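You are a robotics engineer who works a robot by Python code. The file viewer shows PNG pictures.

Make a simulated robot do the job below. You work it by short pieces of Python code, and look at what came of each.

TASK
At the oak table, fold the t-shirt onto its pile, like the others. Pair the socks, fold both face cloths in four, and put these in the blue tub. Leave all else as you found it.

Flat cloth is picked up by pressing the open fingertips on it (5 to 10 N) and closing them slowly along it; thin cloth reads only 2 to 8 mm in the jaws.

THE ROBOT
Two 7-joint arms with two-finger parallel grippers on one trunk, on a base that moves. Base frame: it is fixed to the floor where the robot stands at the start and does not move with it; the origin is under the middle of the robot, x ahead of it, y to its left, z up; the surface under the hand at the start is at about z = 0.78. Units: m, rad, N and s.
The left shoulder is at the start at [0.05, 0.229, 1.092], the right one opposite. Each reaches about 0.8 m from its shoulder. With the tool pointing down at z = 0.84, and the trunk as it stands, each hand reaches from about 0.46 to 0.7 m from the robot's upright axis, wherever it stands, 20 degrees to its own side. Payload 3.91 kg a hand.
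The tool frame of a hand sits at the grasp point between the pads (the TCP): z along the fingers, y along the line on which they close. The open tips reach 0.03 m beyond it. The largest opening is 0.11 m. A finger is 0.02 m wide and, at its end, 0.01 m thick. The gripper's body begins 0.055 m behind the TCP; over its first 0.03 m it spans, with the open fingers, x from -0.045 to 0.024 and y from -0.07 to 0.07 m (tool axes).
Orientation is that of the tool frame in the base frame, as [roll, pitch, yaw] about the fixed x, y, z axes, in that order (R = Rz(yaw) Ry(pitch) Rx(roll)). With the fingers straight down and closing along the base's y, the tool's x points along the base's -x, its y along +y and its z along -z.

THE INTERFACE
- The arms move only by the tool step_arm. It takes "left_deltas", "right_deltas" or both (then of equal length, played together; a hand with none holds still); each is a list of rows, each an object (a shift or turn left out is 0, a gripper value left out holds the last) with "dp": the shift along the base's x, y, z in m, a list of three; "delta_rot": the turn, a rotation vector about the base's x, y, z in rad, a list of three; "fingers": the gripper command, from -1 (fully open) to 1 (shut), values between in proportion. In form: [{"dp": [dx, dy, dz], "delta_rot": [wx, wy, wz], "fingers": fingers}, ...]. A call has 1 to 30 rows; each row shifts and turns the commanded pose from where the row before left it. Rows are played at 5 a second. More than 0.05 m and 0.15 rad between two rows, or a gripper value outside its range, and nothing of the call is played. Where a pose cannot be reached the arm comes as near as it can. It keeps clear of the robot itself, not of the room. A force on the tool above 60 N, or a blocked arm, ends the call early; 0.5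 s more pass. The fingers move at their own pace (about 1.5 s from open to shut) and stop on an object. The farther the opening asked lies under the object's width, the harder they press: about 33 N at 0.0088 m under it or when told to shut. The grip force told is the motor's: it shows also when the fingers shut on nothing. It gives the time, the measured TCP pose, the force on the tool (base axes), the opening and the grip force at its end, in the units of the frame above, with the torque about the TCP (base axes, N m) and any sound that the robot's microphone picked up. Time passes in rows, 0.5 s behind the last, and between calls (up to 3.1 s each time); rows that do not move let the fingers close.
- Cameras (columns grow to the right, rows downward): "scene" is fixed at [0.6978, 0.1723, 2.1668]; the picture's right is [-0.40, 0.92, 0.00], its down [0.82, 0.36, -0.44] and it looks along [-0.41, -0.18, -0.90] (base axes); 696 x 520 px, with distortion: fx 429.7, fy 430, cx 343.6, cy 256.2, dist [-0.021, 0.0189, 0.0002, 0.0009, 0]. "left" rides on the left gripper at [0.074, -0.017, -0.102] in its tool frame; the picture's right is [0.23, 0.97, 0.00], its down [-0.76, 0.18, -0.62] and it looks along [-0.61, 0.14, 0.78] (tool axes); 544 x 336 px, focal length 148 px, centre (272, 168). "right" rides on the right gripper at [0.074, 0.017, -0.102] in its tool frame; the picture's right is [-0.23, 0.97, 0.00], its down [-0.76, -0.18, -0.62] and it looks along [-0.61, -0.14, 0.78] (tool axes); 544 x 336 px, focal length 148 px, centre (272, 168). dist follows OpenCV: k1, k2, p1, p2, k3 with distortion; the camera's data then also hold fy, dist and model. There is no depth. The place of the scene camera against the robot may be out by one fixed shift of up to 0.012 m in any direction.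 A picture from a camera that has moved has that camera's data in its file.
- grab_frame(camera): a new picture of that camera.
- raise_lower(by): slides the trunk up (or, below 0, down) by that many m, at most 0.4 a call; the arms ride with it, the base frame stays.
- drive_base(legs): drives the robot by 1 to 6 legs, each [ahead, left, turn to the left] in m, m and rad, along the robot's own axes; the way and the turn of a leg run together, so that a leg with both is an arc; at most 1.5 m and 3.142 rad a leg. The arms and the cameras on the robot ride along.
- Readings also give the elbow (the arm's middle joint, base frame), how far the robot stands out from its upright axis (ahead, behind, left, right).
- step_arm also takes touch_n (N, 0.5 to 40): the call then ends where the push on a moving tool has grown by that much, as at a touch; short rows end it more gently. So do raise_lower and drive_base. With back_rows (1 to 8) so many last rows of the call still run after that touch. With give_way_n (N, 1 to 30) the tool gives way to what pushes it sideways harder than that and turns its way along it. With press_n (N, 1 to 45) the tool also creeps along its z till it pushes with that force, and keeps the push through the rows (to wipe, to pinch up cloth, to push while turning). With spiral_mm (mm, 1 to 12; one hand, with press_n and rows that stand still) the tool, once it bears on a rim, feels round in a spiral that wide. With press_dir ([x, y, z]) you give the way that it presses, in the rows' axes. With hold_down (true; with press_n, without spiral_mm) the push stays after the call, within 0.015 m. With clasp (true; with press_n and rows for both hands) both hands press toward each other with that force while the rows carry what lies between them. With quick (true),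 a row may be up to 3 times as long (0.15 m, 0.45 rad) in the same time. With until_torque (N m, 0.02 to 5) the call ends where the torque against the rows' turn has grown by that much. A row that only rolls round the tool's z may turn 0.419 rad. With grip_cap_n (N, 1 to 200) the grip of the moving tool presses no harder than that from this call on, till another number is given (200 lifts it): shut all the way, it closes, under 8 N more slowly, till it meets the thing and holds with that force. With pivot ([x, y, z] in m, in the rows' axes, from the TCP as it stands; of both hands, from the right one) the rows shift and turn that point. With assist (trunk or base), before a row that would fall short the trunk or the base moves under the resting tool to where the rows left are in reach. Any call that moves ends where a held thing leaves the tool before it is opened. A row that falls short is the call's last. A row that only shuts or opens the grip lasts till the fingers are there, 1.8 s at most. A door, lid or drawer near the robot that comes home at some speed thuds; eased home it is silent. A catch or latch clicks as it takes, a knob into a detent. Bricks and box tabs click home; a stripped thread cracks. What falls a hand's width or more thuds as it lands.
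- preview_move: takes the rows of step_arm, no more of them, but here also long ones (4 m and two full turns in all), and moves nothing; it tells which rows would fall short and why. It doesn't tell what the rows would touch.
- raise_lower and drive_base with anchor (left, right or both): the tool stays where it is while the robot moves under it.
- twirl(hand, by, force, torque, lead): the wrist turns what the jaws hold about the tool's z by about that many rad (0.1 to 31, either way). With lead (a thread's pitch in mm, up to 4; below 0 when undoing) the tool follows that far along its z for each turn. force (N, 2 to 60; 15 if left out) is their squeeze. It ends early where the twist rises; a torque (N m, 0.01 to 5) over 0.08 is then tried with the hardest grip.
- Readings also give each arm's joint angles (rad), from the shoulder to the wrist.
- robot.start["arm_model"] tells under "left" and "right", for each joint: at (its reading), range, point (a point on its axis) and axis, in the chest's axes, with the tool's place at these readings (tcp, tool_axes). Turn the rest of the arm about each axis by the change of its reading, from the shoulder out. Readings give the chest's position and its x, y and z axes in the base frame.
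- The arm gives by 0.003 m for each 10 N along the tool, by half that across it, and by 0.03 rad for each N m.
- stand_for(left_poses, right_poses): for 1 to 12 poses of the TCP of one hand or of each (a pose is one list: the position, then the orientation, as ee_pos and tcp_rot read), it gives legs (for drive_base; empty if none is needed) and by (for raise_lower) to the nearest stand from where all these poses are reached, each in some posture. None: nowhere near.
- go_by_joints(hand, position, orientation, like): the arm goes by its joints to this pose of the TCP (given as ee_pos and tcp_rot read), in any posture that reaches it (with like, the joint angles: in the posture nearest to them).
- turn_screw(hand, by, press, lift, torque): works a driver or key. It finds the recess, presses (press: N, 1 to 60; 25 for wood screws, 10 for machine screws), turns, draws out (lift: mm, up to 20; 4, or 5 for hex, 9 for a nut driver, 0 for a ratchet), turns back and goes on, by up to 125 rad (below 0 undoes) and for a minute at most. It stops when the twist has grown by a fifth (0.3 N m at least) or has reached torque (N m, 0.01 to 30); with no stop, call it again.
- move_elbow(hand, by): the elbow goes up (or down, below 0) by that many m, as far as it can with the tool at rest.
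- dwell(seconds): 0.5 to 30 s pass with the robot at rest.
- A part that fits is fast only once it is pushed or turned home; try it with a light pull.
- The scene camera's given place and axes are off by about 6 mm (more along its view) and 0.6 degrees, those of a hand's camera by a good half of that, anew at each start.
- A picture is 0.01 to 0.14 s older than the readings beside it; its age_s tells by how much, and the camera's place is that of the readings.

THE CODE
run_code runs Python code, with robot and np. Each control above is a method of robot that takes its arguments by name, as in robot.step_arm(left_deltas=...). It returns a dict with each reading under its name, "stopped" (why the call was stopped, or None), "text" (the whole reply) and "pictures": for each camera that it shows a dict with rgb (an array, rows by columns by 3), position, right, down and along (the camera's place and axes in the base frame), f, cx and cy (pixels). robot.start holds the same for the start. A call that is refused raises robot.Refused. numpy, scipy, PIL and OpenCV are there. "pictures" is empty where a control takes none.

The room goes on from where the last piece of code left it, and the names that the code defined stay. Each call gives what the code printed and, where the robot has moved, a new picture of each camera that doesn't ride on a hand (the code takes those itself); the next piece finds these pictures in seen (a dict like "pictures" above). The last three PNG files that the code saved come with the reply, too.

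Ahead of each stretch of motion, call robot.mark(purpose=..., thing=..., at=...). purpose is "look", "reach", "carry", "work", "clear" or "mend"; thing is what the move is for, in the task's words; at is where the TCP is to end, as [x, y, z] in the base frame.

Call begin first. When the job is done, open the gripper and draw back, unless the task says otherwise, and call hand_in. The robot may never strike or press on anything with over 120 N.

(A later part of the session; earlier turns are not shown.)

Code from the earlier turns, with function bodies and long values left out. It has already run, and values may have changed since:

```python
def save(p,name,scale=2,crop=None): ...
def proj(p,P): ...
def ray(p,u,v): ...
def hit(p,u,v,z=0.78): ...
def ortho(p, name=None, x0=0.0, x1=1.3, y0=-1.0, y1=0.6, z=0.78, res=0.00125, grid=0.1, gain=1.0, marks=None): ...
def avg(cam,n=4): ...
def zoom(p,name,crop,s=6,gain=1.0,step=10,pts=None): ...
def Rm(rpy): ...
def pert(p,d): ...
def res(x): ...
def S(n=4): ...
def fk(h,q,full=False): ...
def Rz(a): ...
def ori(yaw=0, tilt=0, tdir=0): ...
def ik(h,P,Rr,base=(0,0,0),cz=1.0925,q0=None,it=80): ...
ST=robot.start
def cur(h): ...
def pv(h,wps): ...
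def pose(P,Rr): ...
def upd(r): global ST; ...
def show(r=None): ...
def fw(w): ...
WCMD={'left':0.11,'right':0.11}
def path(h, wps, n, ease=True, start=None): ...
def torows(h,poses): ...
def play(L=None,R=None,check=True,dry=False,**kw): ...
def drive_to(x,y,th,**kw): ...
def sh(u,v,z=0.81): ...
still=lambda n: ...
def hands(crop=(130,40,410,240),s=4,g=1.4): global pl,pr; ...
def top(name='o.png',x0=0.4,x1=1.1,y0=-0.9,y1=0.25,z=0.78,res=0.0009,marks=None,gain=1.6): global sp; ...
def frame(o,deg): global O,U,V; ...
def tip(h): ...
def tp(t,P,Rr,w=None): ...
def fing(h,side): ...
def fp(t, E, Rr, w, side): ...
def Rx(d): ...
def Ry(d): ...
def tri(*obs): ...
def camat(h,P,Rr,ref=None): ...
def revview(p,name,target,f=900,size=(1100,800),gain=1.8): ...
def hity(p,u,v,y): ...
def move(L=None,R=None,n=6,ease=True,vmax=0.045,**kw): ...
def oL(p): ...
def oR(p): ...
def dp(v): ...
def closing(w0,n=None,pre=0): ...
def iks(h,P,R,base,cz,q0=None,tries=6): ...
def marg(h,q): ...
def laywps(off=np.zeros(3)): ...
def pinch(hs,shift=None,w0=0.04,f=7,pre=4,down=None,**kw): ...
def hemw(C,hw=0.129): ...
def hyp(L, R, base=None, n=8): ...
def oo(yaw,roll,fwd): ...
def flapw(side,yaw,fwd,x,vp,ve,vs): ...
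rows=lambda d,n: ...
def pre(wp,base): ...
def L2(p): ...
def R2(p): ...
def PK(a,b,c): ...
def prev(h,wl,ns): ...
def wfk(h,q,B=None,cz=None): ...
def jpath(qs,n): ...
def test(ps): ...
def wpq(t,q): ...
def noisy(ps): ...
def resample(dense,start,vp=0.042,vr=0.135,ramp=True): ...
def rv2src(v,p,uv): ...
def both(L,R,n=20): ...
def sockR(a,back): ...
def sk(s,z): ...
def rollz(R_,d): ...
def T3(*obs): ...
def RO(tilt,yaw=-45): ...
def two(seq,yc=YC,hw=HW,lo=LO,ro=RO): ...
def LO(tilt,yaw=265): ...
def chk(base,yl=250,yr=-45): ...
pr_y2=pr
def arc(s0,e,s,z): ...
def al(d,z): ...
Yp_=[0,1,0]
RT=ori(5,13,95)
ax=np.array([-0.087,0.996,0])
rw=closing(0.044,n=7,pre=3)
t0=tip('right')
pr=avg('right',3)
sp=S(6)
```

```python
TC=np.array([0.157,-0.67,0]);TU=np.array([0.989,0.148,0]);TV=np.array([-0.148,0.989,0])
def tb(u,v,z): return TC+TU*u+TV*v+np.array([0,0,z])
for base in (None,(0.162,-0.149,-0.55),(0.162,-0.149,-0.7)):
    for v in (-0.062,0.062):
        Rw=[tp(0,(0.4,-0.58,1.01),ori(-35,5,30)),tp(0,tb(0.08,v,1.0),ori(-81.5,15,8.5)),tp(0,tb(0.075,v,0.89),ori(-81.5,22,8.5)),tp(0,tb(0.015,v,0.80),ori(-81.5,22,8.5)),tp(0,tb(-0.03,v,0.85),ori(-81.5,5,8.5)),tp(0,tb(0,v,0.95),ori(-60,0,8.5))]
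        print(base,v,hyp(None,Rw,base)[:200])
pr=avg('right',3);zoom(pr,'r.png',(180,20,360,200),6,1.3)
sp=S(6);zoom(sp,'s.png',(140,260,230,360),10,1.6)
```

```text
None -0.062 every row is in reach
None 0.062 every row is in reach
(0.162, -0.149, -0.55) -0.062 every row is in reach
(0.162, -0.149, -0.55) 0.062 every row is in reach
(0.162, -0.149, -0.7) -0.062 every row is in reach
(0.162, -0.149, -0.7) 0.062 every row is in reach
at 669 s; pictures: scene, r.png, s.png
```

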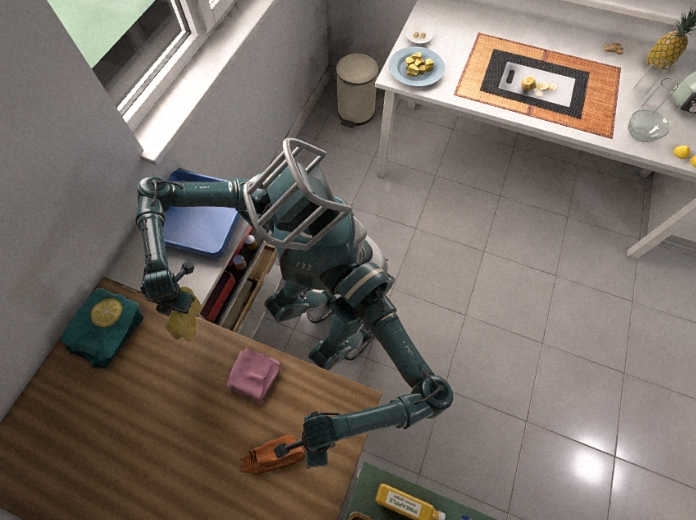

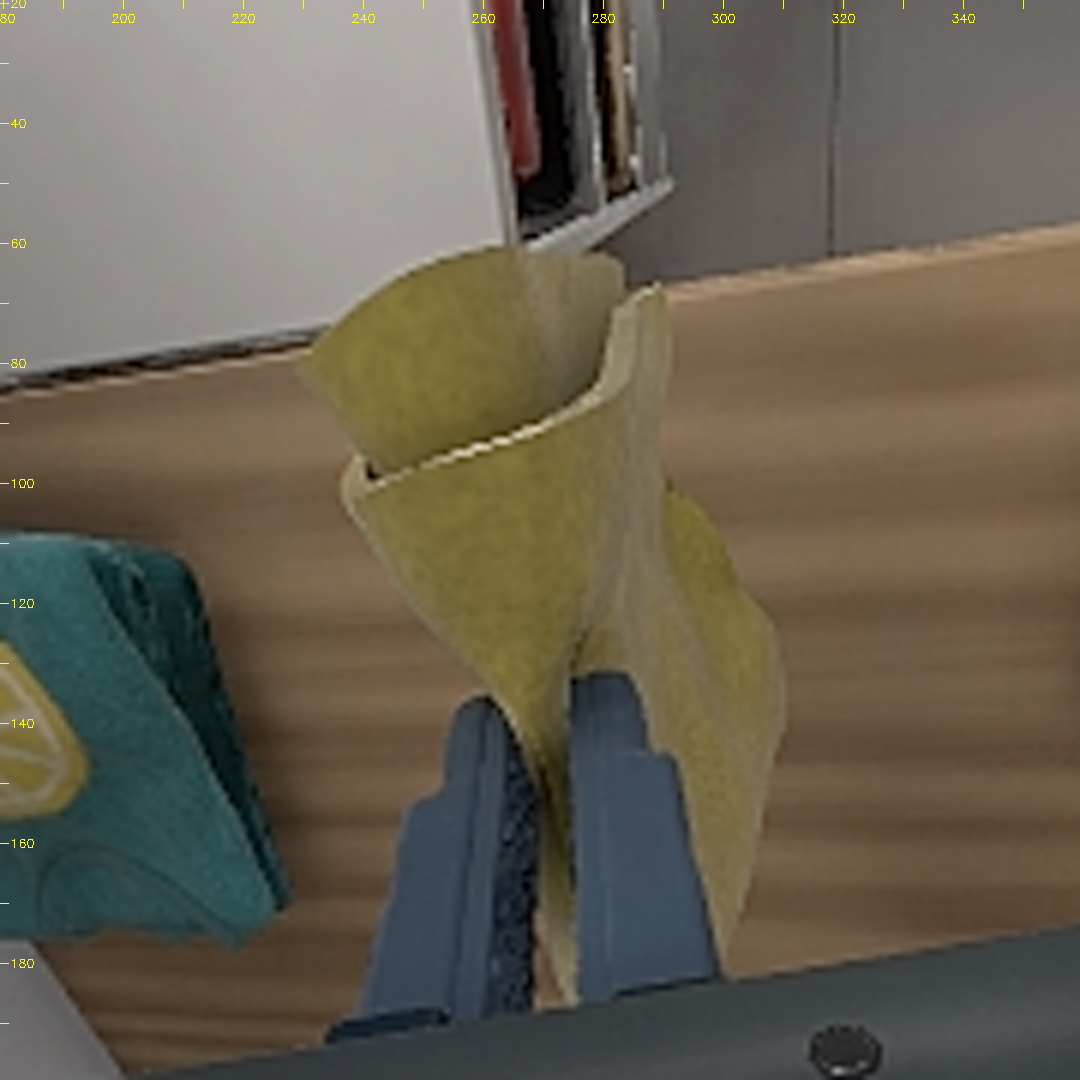

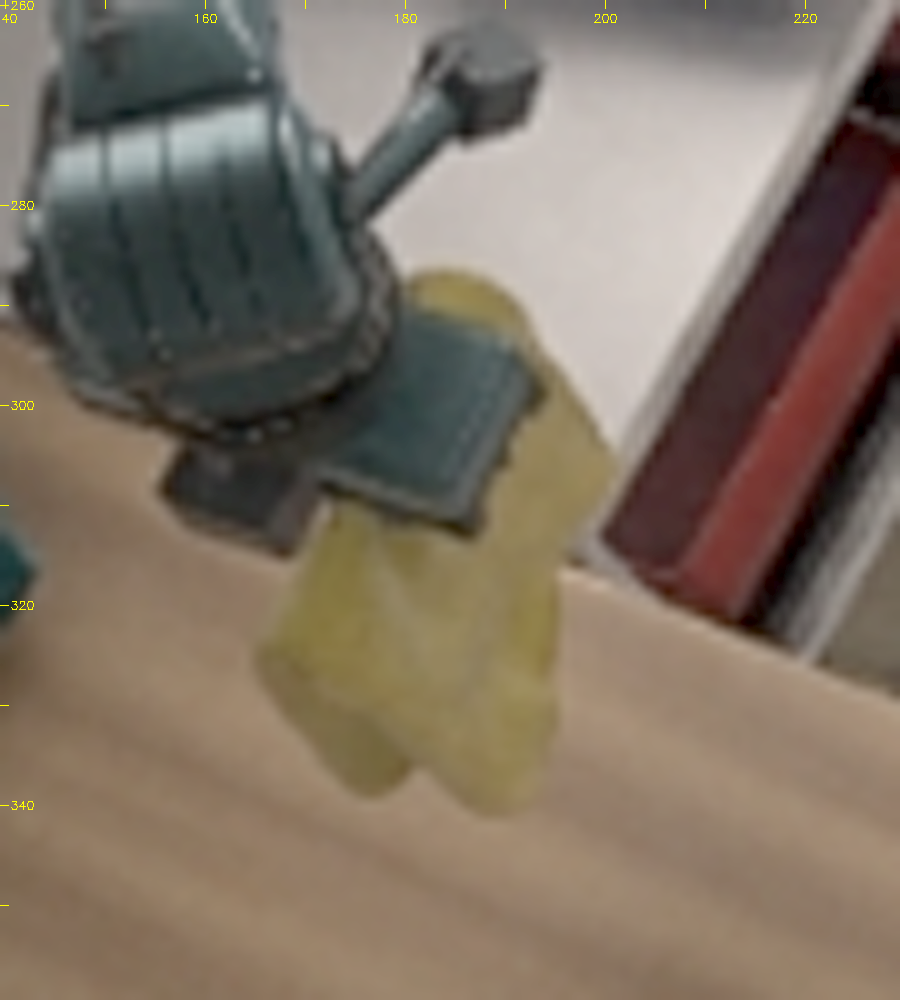

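```python
zoom(sp,'s.png',(100,90,220,200),8,1.0)
for uv in ((141,150),(143,158),(155,163),(160,152),(152,155),(270,5)):
    d=ray(sp,*uv);print(uv,[tuple(np.round(sp['position']+d*(y-sp['position'][1])/d[1],3)) for y in (-0.868,-0.82)])
```

```text
(141, 150) [(np.float64(0.103), np.float64(-0.868), np.float64(1.018)), (np.float64(0.13), np.float64(-0.82), np.float64(1.071))]
(143, 158) [(np.float64(0.113), np.float64(-0.868), np.float64(0.987)), (np.float64(0.14), np.float64(-0.82), np.float64(1.041))]
(155, 163) [(np.float64(0.084), np.float64(-0.868), np.float64(0.925)), (np.float64(0.112), np.float64(-0.82), np.float64(0.983))]
(160, 152) [(np.float64(0.042), np.float64(-0.868), np.float64(0.94)), (np.float64(0.073), np.float64(-0.82), np.float64(0.997))]
(152, 155) [(np.float64(0.077), np.float64(-0.868), np.float64(0.962)), (np.float64(0.106), np.float64(-0.82), np.float64(1.018))]
(270, 5) [(np.float64(-0.808), np.float64(-0.868), np.float64(0.979)), (np.float64(-0.738), np.float64(-0.82), np.float64(1.034))]
at 669 s; pictures: s.png
```

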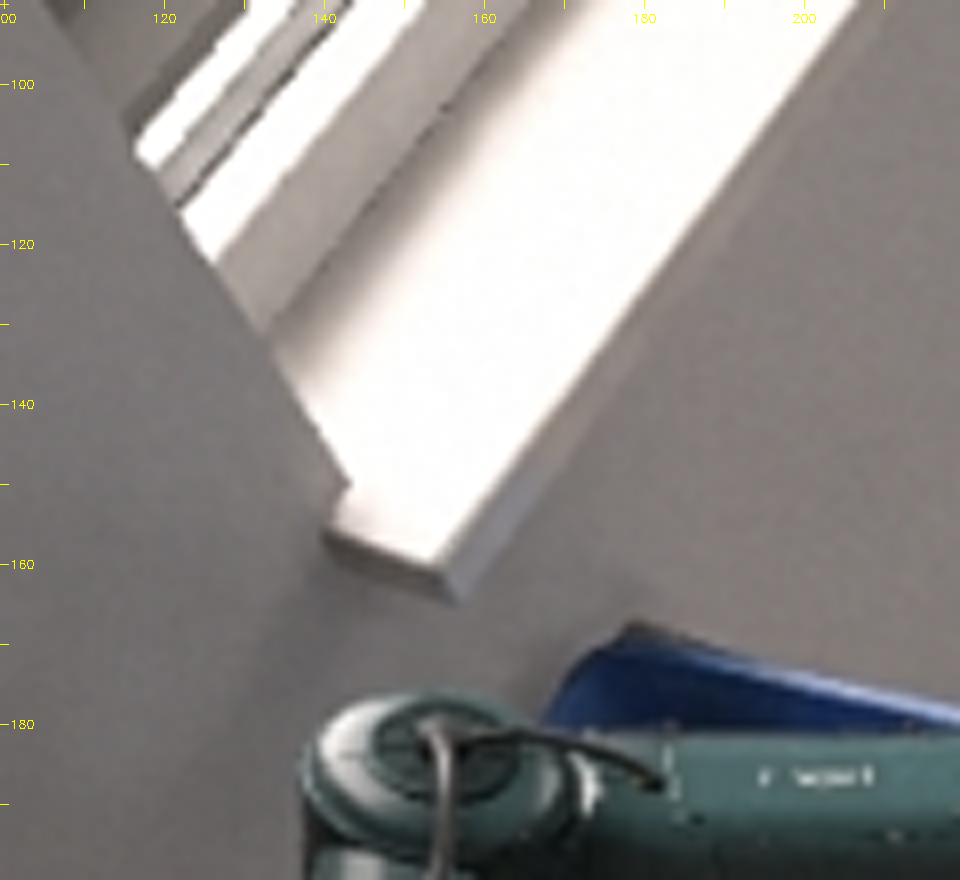

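```python
robot.mark(purpose='carry',thing='yellow face cloth',at=[0.155,-0.725,0.83])
v=-0.057
def TO(t): return ori(-81.5,t,-8)
W=[tp(0.3,(0.45,-0.60,0.975),ori(-40,5,20)),tp(0.5,tb(0.20,v,0.93),ori(-75,12,0)),tp(0.68,tb(0.11,v,0.895),TO(22)),tp(0.84,tb(0.04,v,0.85),TO(25)),tp(1,tb(0.005,v,0.806),TO(25))]
r=move(R=W,n=22);show(ST);print(tip('right'))
pr=avg('right',3);zoom(pr,'r.png',(120,0,440,220),4,1.3)
sp=S(6);zoom(sp,'s.png',(120,150,260,280),7,1.3)
```

```text
t 675.2 stopped None base [0.162, -0.1489, -0.412] chest [0.1612, -0.1479, 1.0489] out [0.48, 0.3, 0.59, 0.59]
left [0.6957, 0.0727, 0.9889] [-3.053, -0.152, -1.056] F [0.0, 1.0, 0.1] w 0.0326 0.0 q [ 1.84  1.42 -1.45  1.88 -1.48  1.76 -0.17] el [0.4769, 0.296, 1.0687]
right [0.1582, -0.7237, 0.8334] [2.73, 0.119, 1.696] F [0.0, -0.3, 0.5] w 0.0082 30.6 q [ 2.01  2.35 -1.86  2.1   1.53 -1.38  0.77] el [-0.1449, -0.5191, 0.9561]
[ 0.17051575 -0.7254398   0.8060999 ]
at 676 s; pictures: scene, r.png, s.png
```

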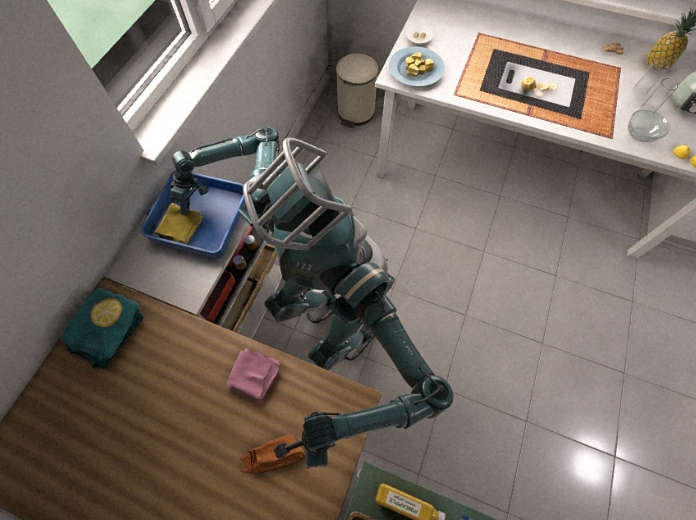

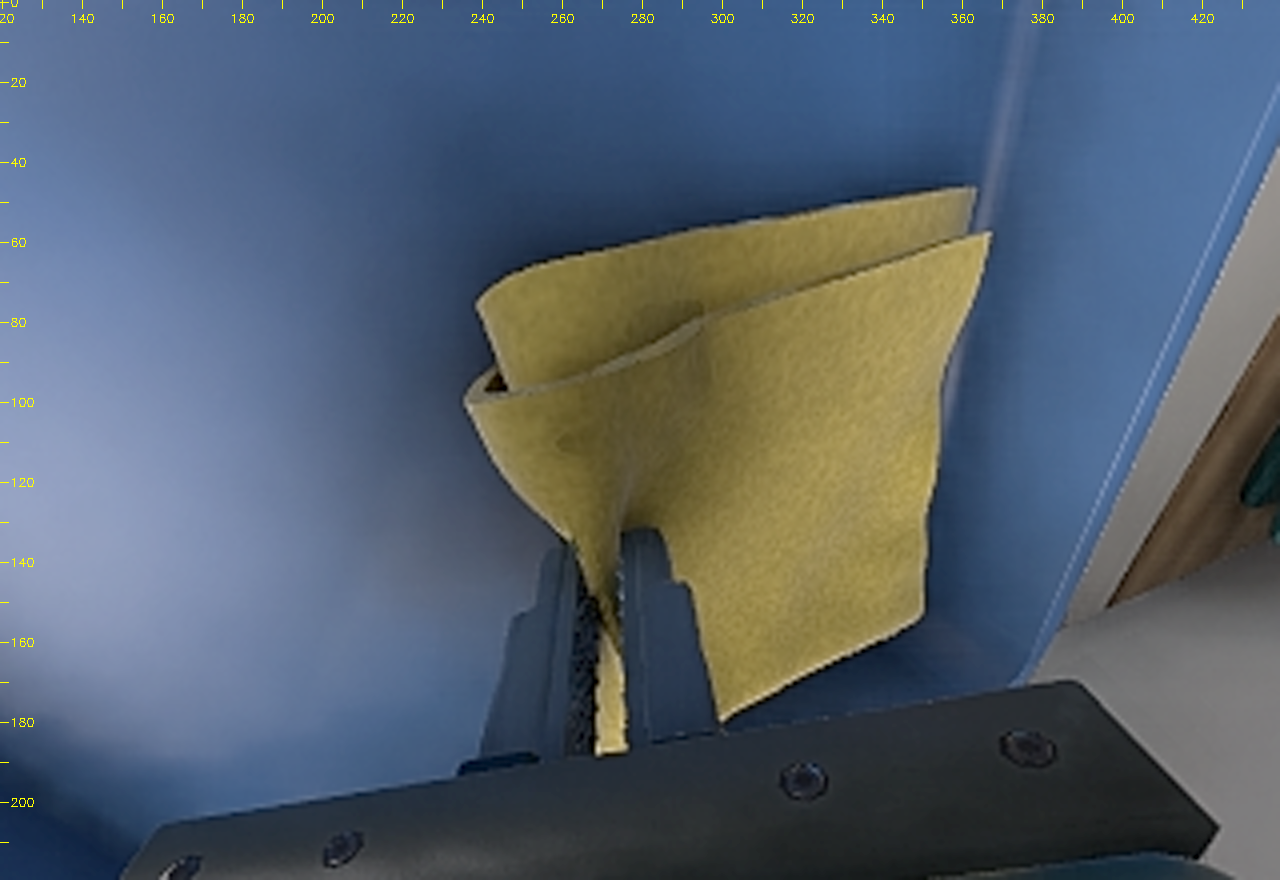

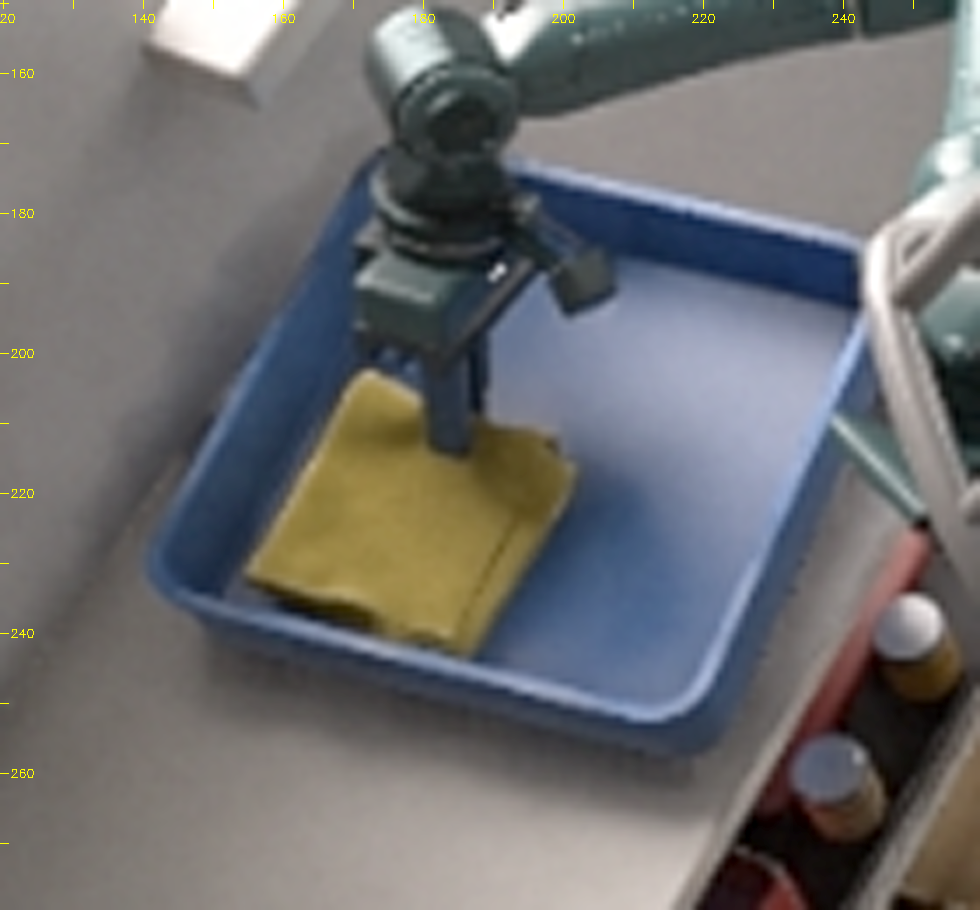

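```python
robot.mark(purpose='clear',thing='yellow face cloth',at=[0.2,-0.68,0.95])
fi=fing('right',TU)
W=[fp(0.45,fi+[0,0,0.006],TO(12),0.04,TU),fp(0.7,fi-TU*0.008+[0,0,0.04],TO(8),0.044,TU),tp(1,tb(0.02,-0.03,0.92),ori(-65,4,0),0.044)]
r=move(R=W,n=9,ease=False)
pr=avg('right',2);ortho(pr,'r.png',x0=0.0,x1=0.35,y0=-0.86,y1=-0.5,z=0.795,res=0.0004,grid=0.05,gain=1.4)
robot.mark(purpose='reach',thing='pink face cloth',at=[0.583,-0.275,0.86])
RT=ori(0,13,90)
W=[tp(0.5,(0.43,-0.53,0.93),ori(-25,5,45),0.044),fp(1,(0.583,-0.25,0.835),RT,0.044,Yp_)]
r=move(R=W,n=14);show(ST)
sp=S(6);zoom(sp,'s.png',(120,150,260,280),7,1.3)
pr=avg('right',3);ortho(pr,'o.png',x0=0.48,x1=0.70,y0=-0.33,y1=-0.1,z=0.795,res=0.0003,grid=0.02,gain=1.4)
```

```text
t 682.9 stopped None base [0.162, -0.1489, -0.412] chest [0.1612, -0.1478, 1.0479] out [0.5, 0.3, 0.59, 0.33]
left [0.6957, 0.0725, 0.9891] [-3.053, -0.152, -1.056] F [0.4, 0.8, 0.2] w 0.0326 0.1 q [ 1.86  1.42 -1.46  1.88 -1.47  1.76 -0.17] el [0.4769, 0.296, 1.0687]
right [0.5836, -0.2782, 0.8596] [2.913, 0.0, 3.141] F [-0.2, -0.2, 0.3] w 0.0439 0.1 q [ 1.44  0.2  -1.41  1.51  1.57 -1.52  0.89] el [0.3789, -0.5391, 1.009]
at 683 s; pictures: scene, r.png, s.png, o.png
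```

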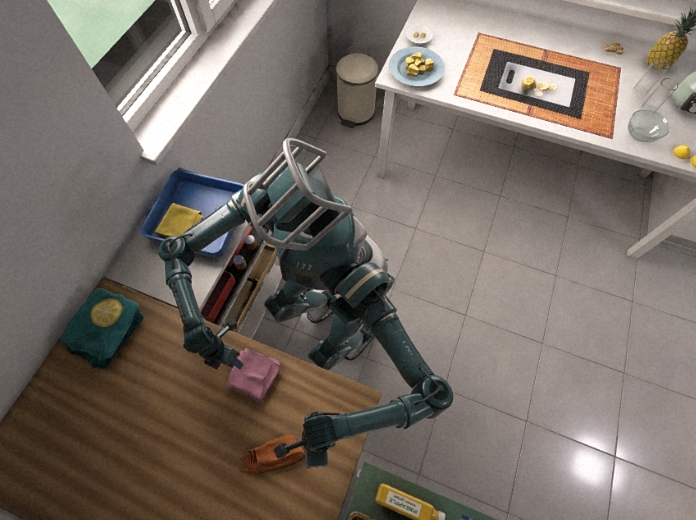

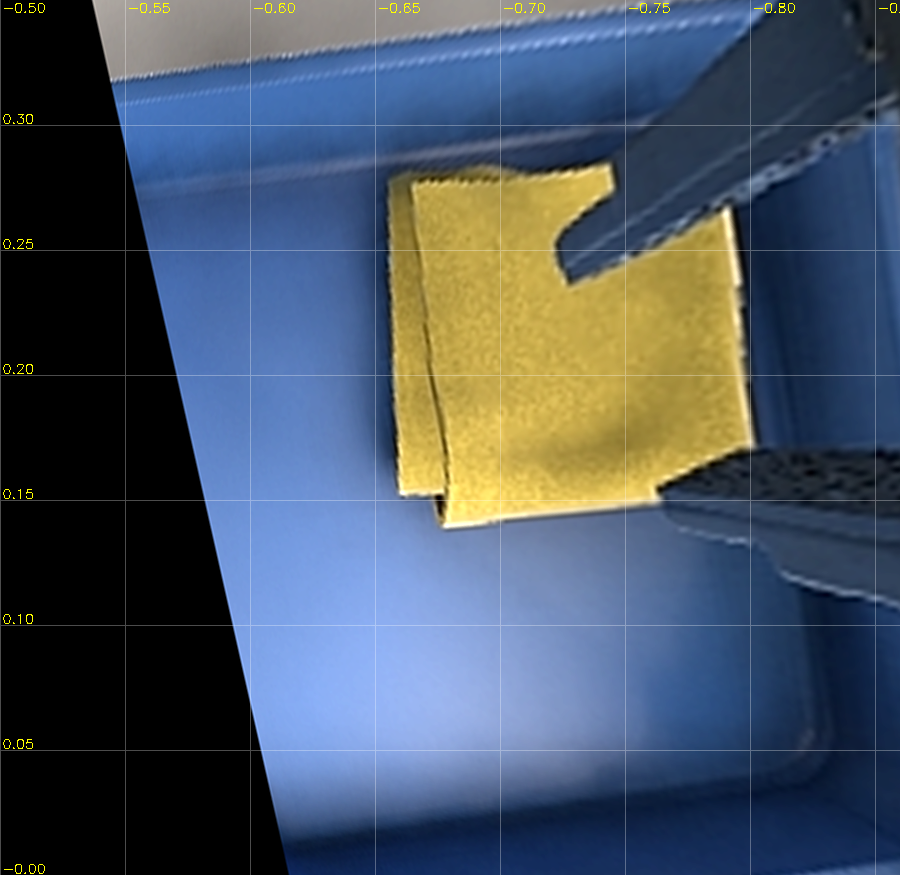

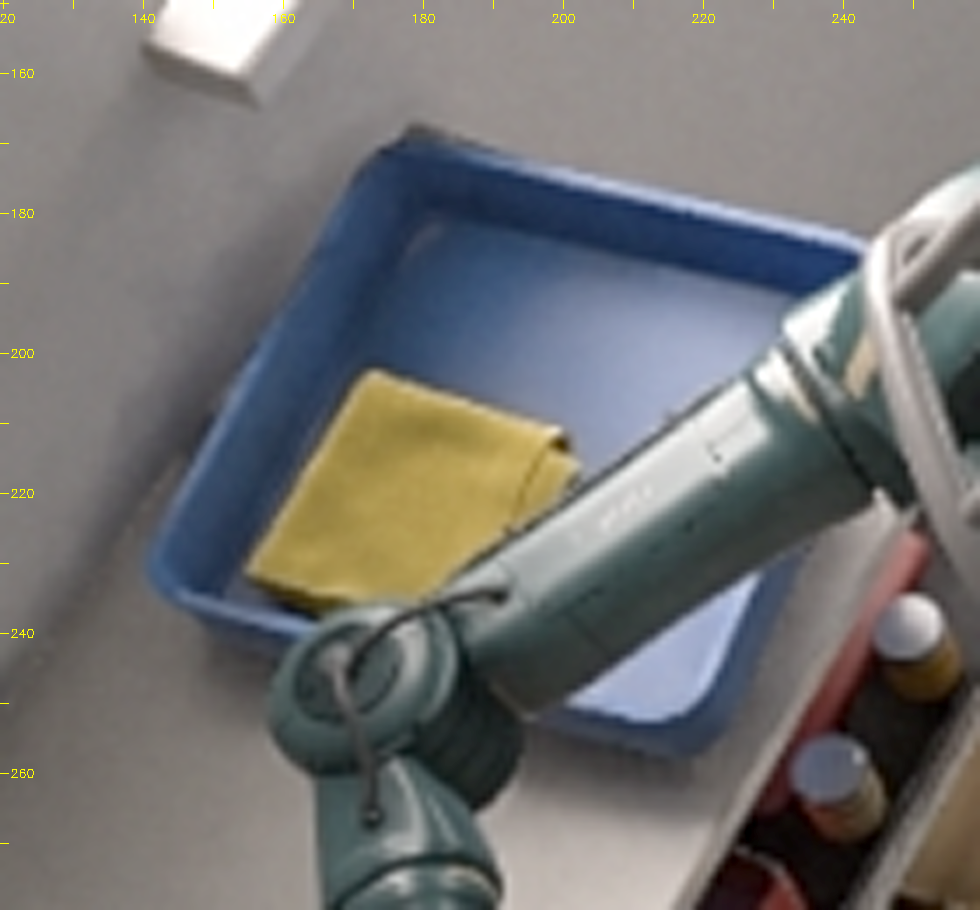

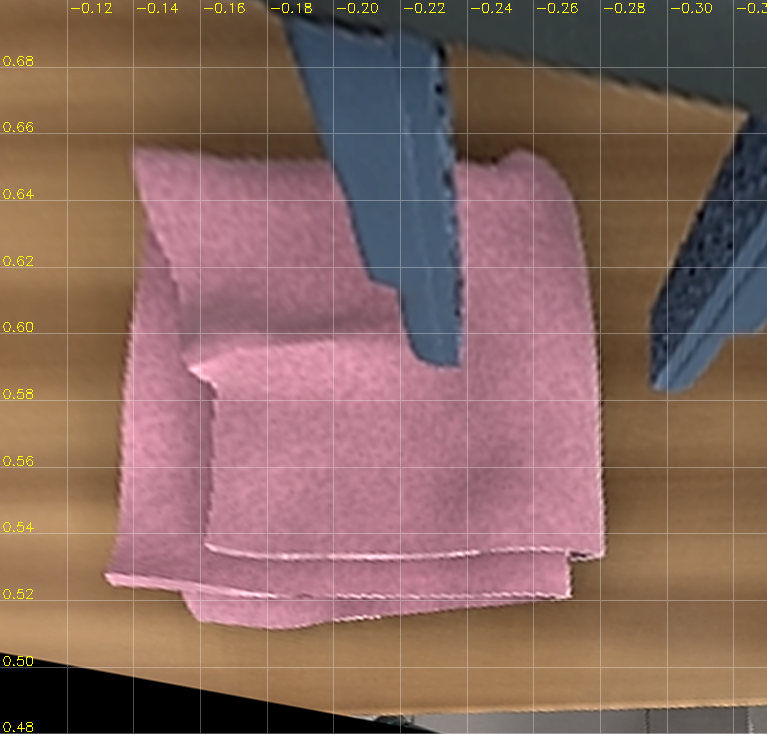

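```python
print(cur('right'), tip('right'), cur('left'), tip('left'), WCMD)
p=avg('scene',3)
ortho(p,'o1.png',x0=0.0,x1=0.95,y0=-0.9,y1=0.2,z=0.79)
hands()
```

```text
(array([ 0.5836, -0.2782,  0.8596]), array([[-9.99999824e-01,  5.77236428e-04,  1.34299451e-04],
       [ 5.92653555e-04,  9.73986103e-01,  2.26606973e-01],
       [ 0.00000000e+00,  2.26607012e-01, -9.73986274e-01]])) [ 0.58360403 -0.27140179  0.83038041] (array([0.6957, 0.0725, 0.9891]), array([[ 0.48668081, -0.86038355,  0.15126774],
       [-0.86035758, -0.50208711, -0.0877118 ],
       [ 0.15141537, -0.08745669, -0.98459368]])) [0.70023803 0.06986865 0.95956219] {'left': np.float64(0.034), 'right': np.float64(0.044)}
at 683 s; pictures: o1.png, l.png, r.png
```

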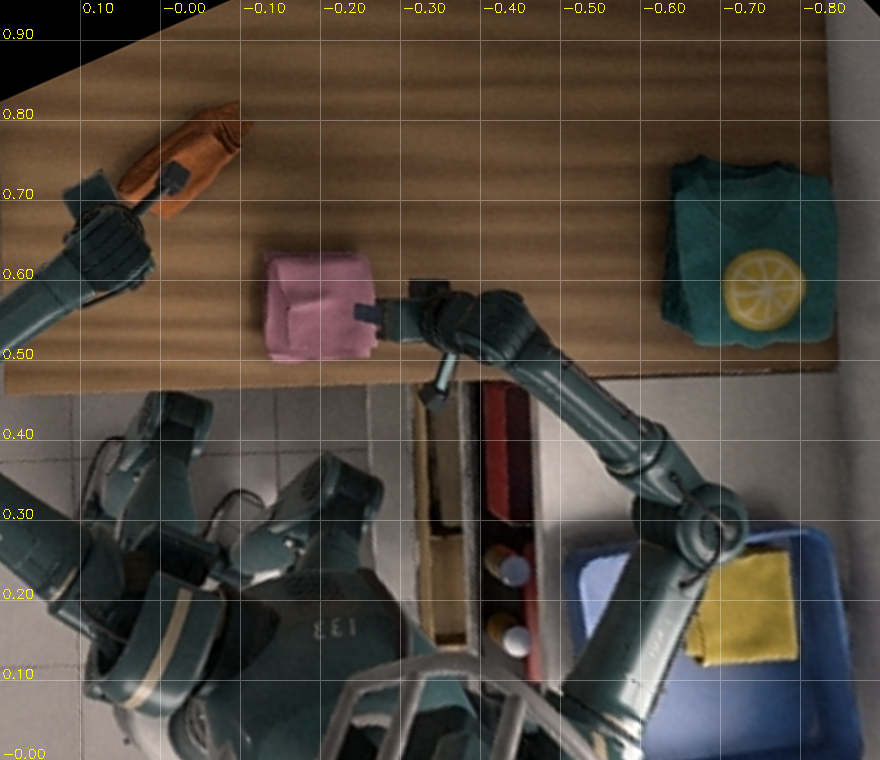

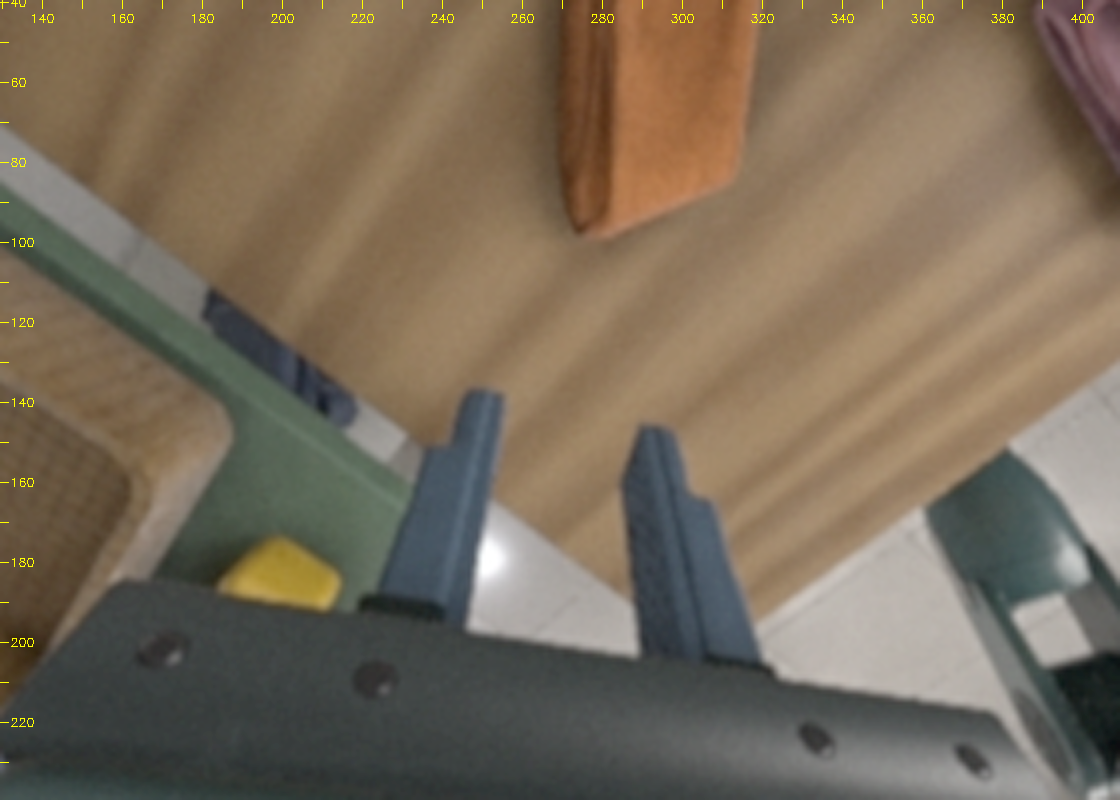

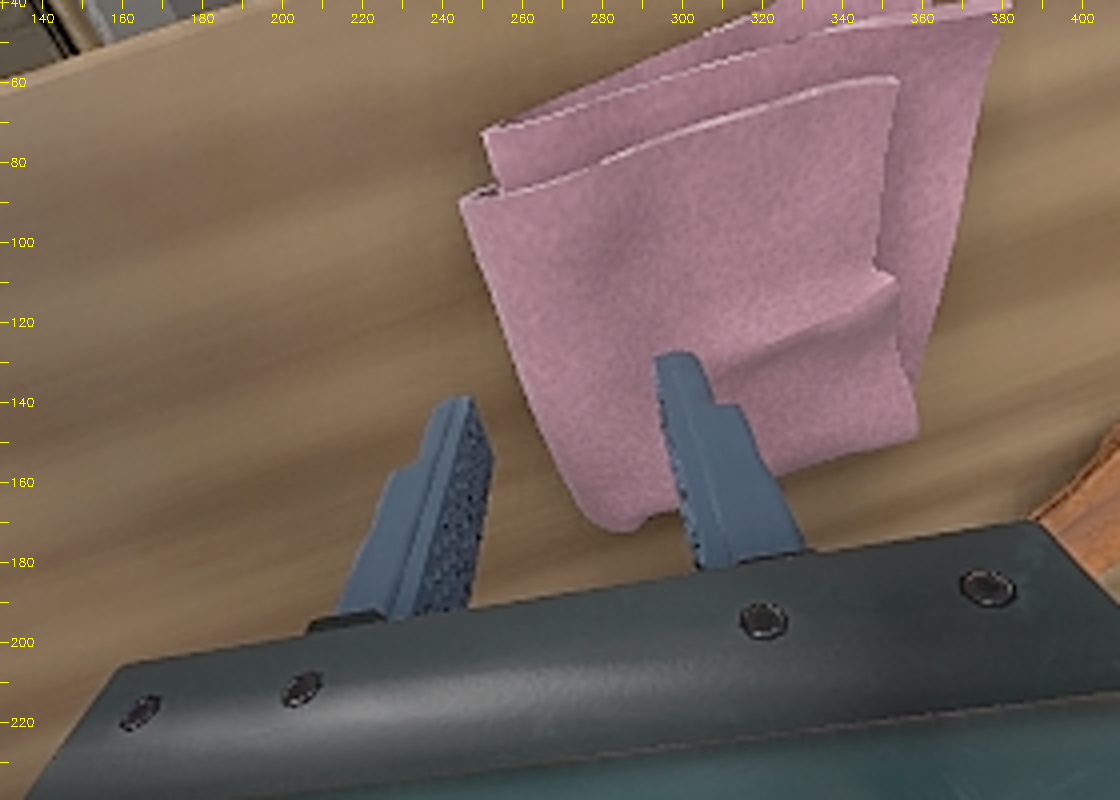

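```python
RT=ori(0,13,90)
robot.mark(purpose='reach',thing='pink face cloth',at=[0.585,-0.262,0.815])
r=move(R=[fp(1,(0.585,-0.249,0.7965),RT,0.044,Yp_)],n=4)
rw=closing(0.044,n=7,pre=3)
for i in range(3,10):
    rw[i]['dp']=[0,0.016/7,0]; rw[i]['delta_rot']=[np.radians(4)/7,0,0]
r=upd(robot.step_arm(right_deltas=rw,press_n=7,press_dir=[0,0,-1]));WCMD['right']=0
show(r);print(tip('right'))
pr=avg('right',2);zoom(pr,'r.png',(130,10,430,240),4,1.4)
```

```text
t 686.7 stopped None base [0.162, -0.1488, -0.412] chest [0.1609, -0.1477, 1.0479] out [0.5, 0.3, 0.59, 0.33]
left [0.6954, 0.0728, 0.9892] [-3.051, -0.152, -1.056] F [0.4, 0.8, 0.3] w 0.0326 0.1 q [ 1.86  1.42 -1.46  1.88 -1.47  1.76 -0.17] el [0.4769, 0.296, 1.0687]
right [0.5856, -0.2625, 0.8195] [2.838, 0.0, 3.136] F [0.8, -1.5, 9.6] w 0.0092 33.0 q [ 1.34  0.19 -1.42  1.49  1.53 -1.43  0.86] el [0.3761, -0.5341, 0.979]
[ 0.58565016 -0.25353163  0.79087194]
at 687 s; pictures: scene, r.png
```

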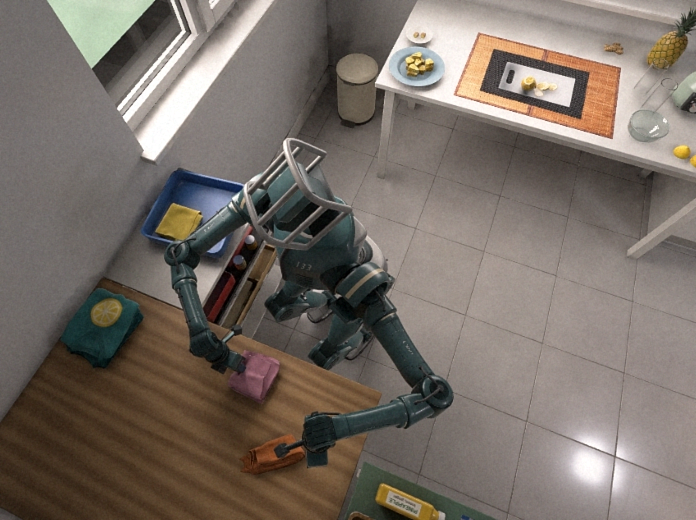

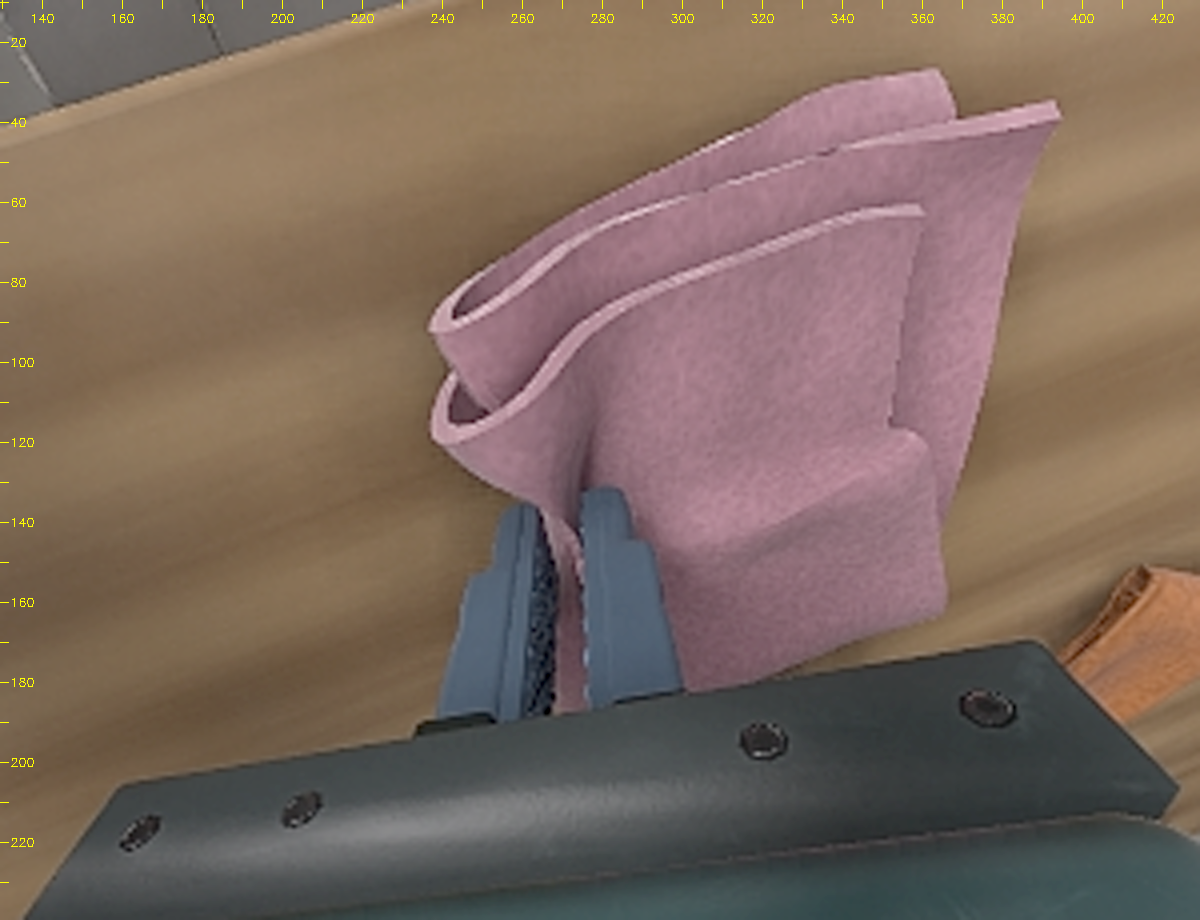

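```python
robot.mark(purpose='carry',thing='pink face cloth',at=[0.55,-0.33,1.02])
W=[tp(.3,(0.585,-0.243,0.85),ori(0,14,90)),tp(.62,(0.58,-0.245,0.925),ori(0,10,90)),tp(1,(0.56,-0.32,0.99),ori(-8,5,70))]
print(both(None,W,12))
r=move(R=W,n=11)
show(r);print(tip('right'))
pr=avg('right',2);zoom(pr,'r.png',(130,10,430,240),4,1.4)
p=S(3);zoom(p,'s.png',(130,260,330,440),5,1.3)
```

```text
every row is in reach
t 689.4 stopped None base [0.162, -0.1488, -0.412] chest [0.1614, -0.148, 1.0471] out [0.48, 0.3, 0.59, 0.35]
left [0.6958, 0.0728, 0.989] [-3.053, -0.15, -1.056] F [0.2, 1.0, 0.1] w 0.0326 0.0 q [ 1.84  1.42 -1.45  1.87 -1.47  1.77 -0.17] el [0.477, 0.2949, 1.0669]
right [0.5584, -0.3215, 1.0151] [3.059, 0.014, 3.009] F [-0.4, -0.2, 0.1] w 0.008 32.2 q [ 1.79  0.26 -1.35  1.53  1.81 -1.77  1.06] el [0.3629, -0.552, 1.1179]
[ 0.55914208 -0.3191021   0.98520519]
at 691 s; pictures: scene, r.png, s.png
```

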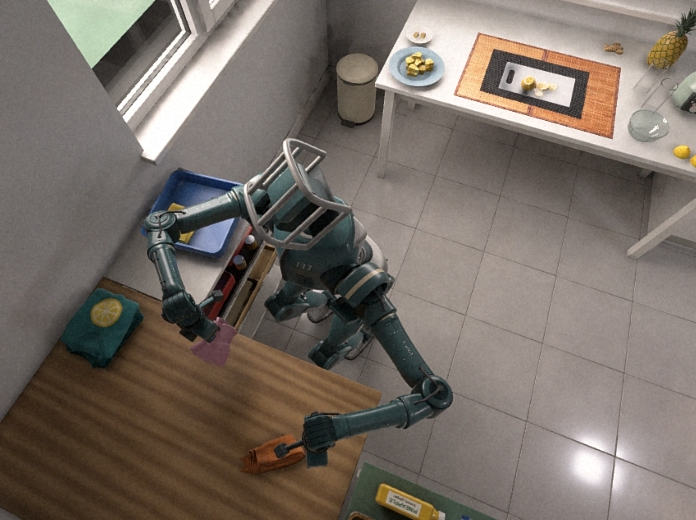

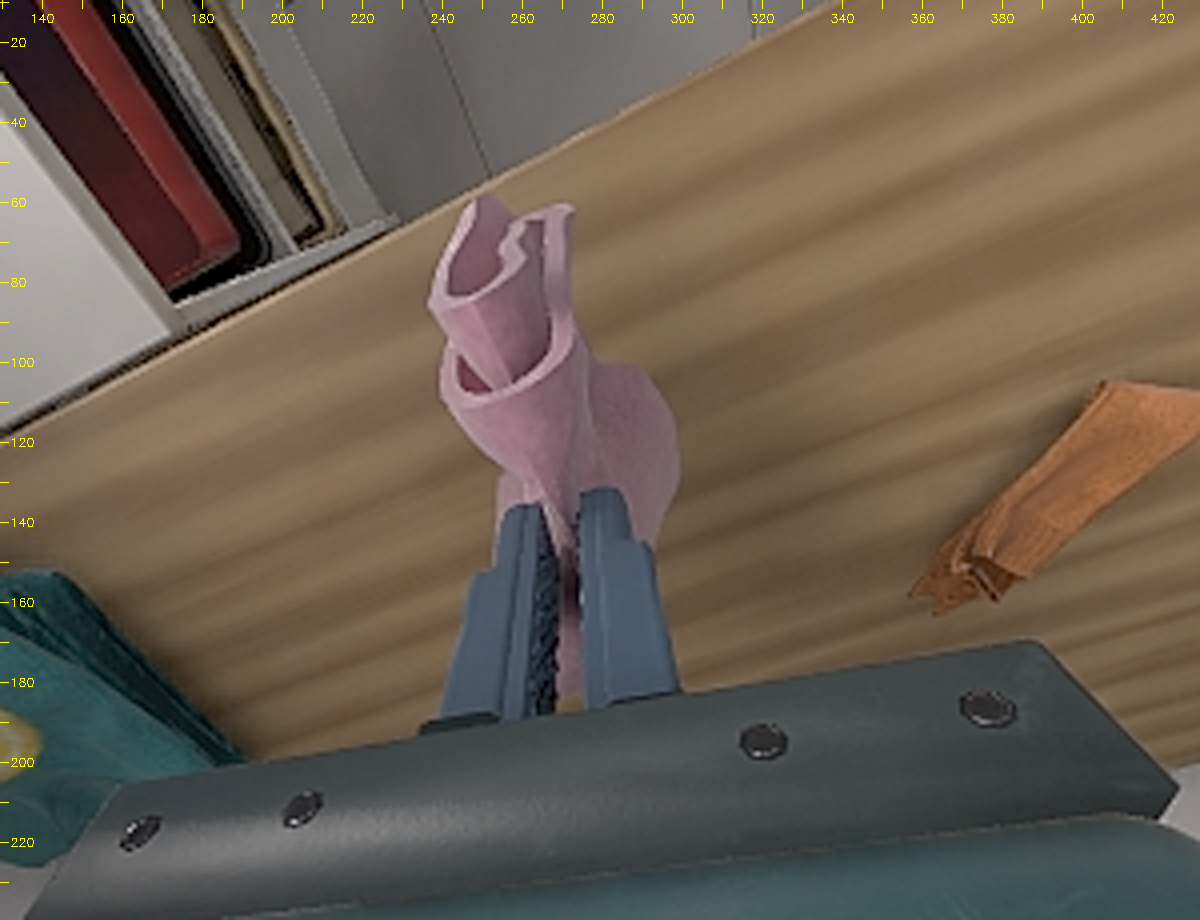

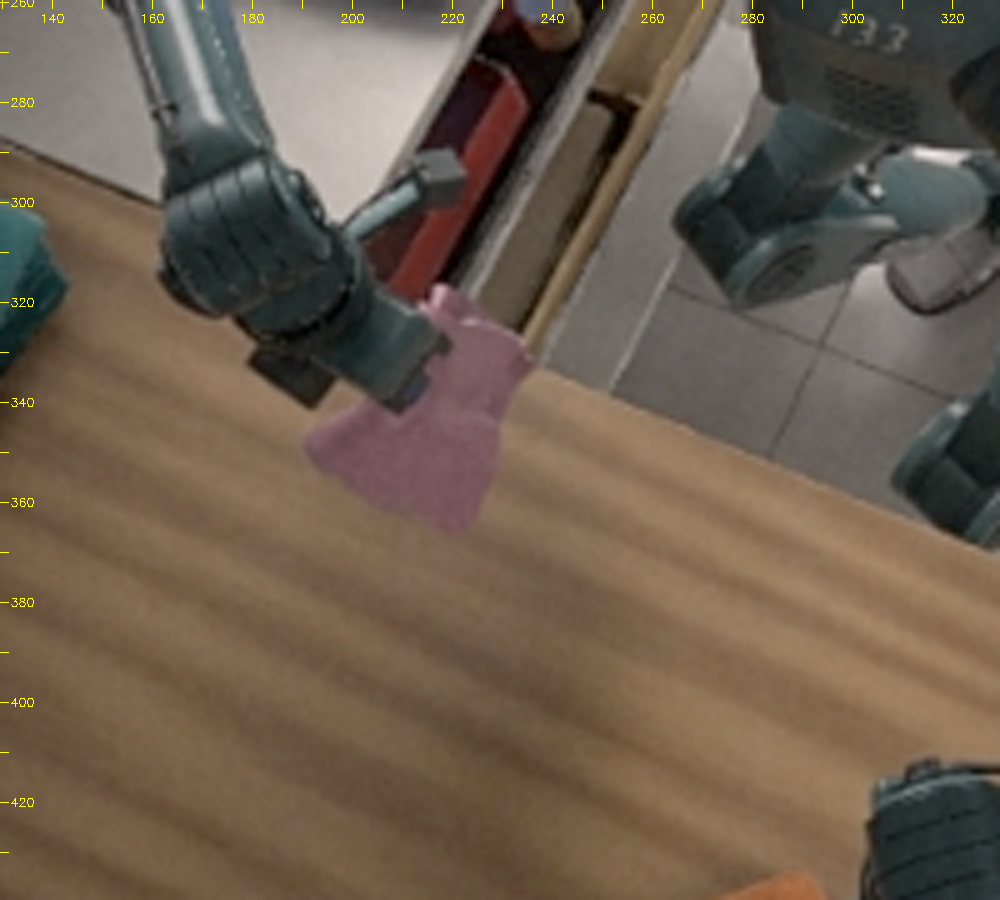

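```python
v=0.066
W=[tp(.3,(0.45,-0.53,0.98),ori(-40,5,20)),tp(.5,tb(0.20,v,0.93),ori(-75,12,0)),tp(.68,tb(0.11,v,0.895),TO(22)),tp(.84,tb(0.04,v,0.85),TO(25)),tp(1,tb(0.005,v,0.806),TO(25))]
txt=both(None,W,26);print(txt)
if txt.startswith('every'):
    robot.mark(purpose='carry',thing='pink face cloth',at=[float(a) for a in W[-1][1]])
    r=move(R=W,n=26)
    show(r);print(tip('right'))
    pr=avg('right',2);zoom(pr,'r.png',(130,10,430,240),4,1.4)
    p=S(3);zoom(p,'s.png',(120,150,280,290),6,1.3)
```

```text
right hand would fall short: row 17, 18, 19, 20, 21, 22, 23, 25 (row 17: joint 4 at its end (1 is at the shoulder); short by 0.01 m and 0.017 rad; the last pose is in reach with the trunk moved by 0.05 m; with assist the robot looks for a place from which the rows are in reach)
at 691 s; pictures: scene
```

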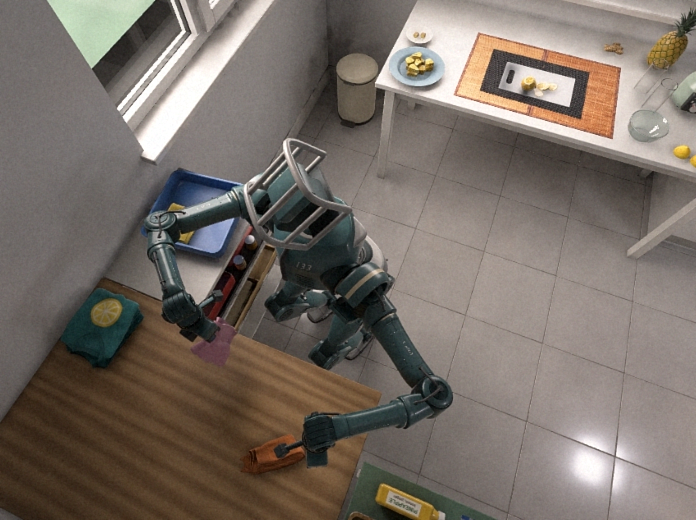

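```python
def mk(v,t=25,dz=0,ue=0.005,yw=-81.5):
    T_=lambda t:ori(yw,t,-8)
    d=np.array([0,0,dz])
    return [tp(.3,np.array((0.45,-0.58,0.975))+d,ori(-40,5,20)),tp(.5,tb(0.20,v,0.93)+d,ori(-75,12,0)),tp(.68,tb(0.11,v,0.895)+d,T_(t-3)),tp(.84,tb(0.04,v,0.85)+d,T_(t)),tp(1,tb(ue,v,0.806)+d,T_(t))]
for v in(0.055,0.06,0.066):
    for t in(20,25):
        for dz in (0,-0.04):
            print(v,t,dz,both(None,mk(v,t,dz),26)[:150])
```

```text
0.055 20 0 right hand would fall short: row 20, 21, 22, 23 (row 20: joint 4 at its end (1 is at the shoulder); short by 0.022 m and 0.017 rad; another posture of
0.055 20 -0.04 right hand would fall short: row 19, 20, 21, 22 (row 19: joint 4 at its end (1 is at the shoulder); short by 0.022 m and 0.017 rad; another posture of
0.055 25 0 right hand would fall short: row 18, 19, 20, 21, 22, 23, 24 (row 18: joint 4 at its end (1 is at the shoulder); short by 0.01 m and 0.017 rad; another
0.055 25 -0.04 right hand would fall short: row 17, 18, 19, 20, 21, 22, 23 (row 17: joint 4 at its end (1 is at the shoulder); short by 0.004 m and 0.017 rad; anothe
0.06 20 0 right hand would fall short: row 19, 20, 21, 22, 23, 24, 25, 26 (row 19: joint 4 at its end (1 is at the shoulder); short by 0.021 m and 0.017 rad; an
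0.06 20 -0.04 right hand would fall short: row 18, 19, 20, 21, 22, 23, 24, 25 (row 18: joint 4 at its end (1 is at the shoulder); short by 0.017 m and 0.017 rad; an
0.06 25 0 right hand would fall short: row 18, 19, 20, 21, 22, 23, 24, 25, 26 (row 18: joint 4 at its end (1 is at the shoulder); short by 0.021 m and 0.035 rad
0.06 25 -0.04 right hand would fall short: row 17, 18, 19, 20, 21, 22, 23, 24, 25, 26 (row 17: joint 4 at its end (1 is at the shoulder); short by 0.015 m and 0.035
0.066 20 0 right hand would fall short: row 18, 19, 20, 21, 22, 23, 24, 25, 26 (row 18: joint 4 at its end (1 is at the shoulder); short by 0.011 m and 0.017 rad
0.066 20 -0.04 right hand would fall short: row 17, 18, 19, 20, 21, 22, 23, 24, 25, 26 (row 17: joint 4 at its end (1 is at the shoulder); short by 0.01 m and 0.017 
0.066 25 0 right hand would fall short: row 17, 18, 19, 20, 21, 22, 23, 24, 25, 26 (row 17: joint 4 at its end (1 is at the shoulder); short by 0.011 m and 0.017
0.066 25 -0.04 right hand would fall short: row 16, 17, 18, 19, 20, 21, 22, 23, 24, 25, 26 (row 16: joint 4 at its end (1 is at the shoulder); short by 0.003 m and 0
at 691 s; pictures: scene
```

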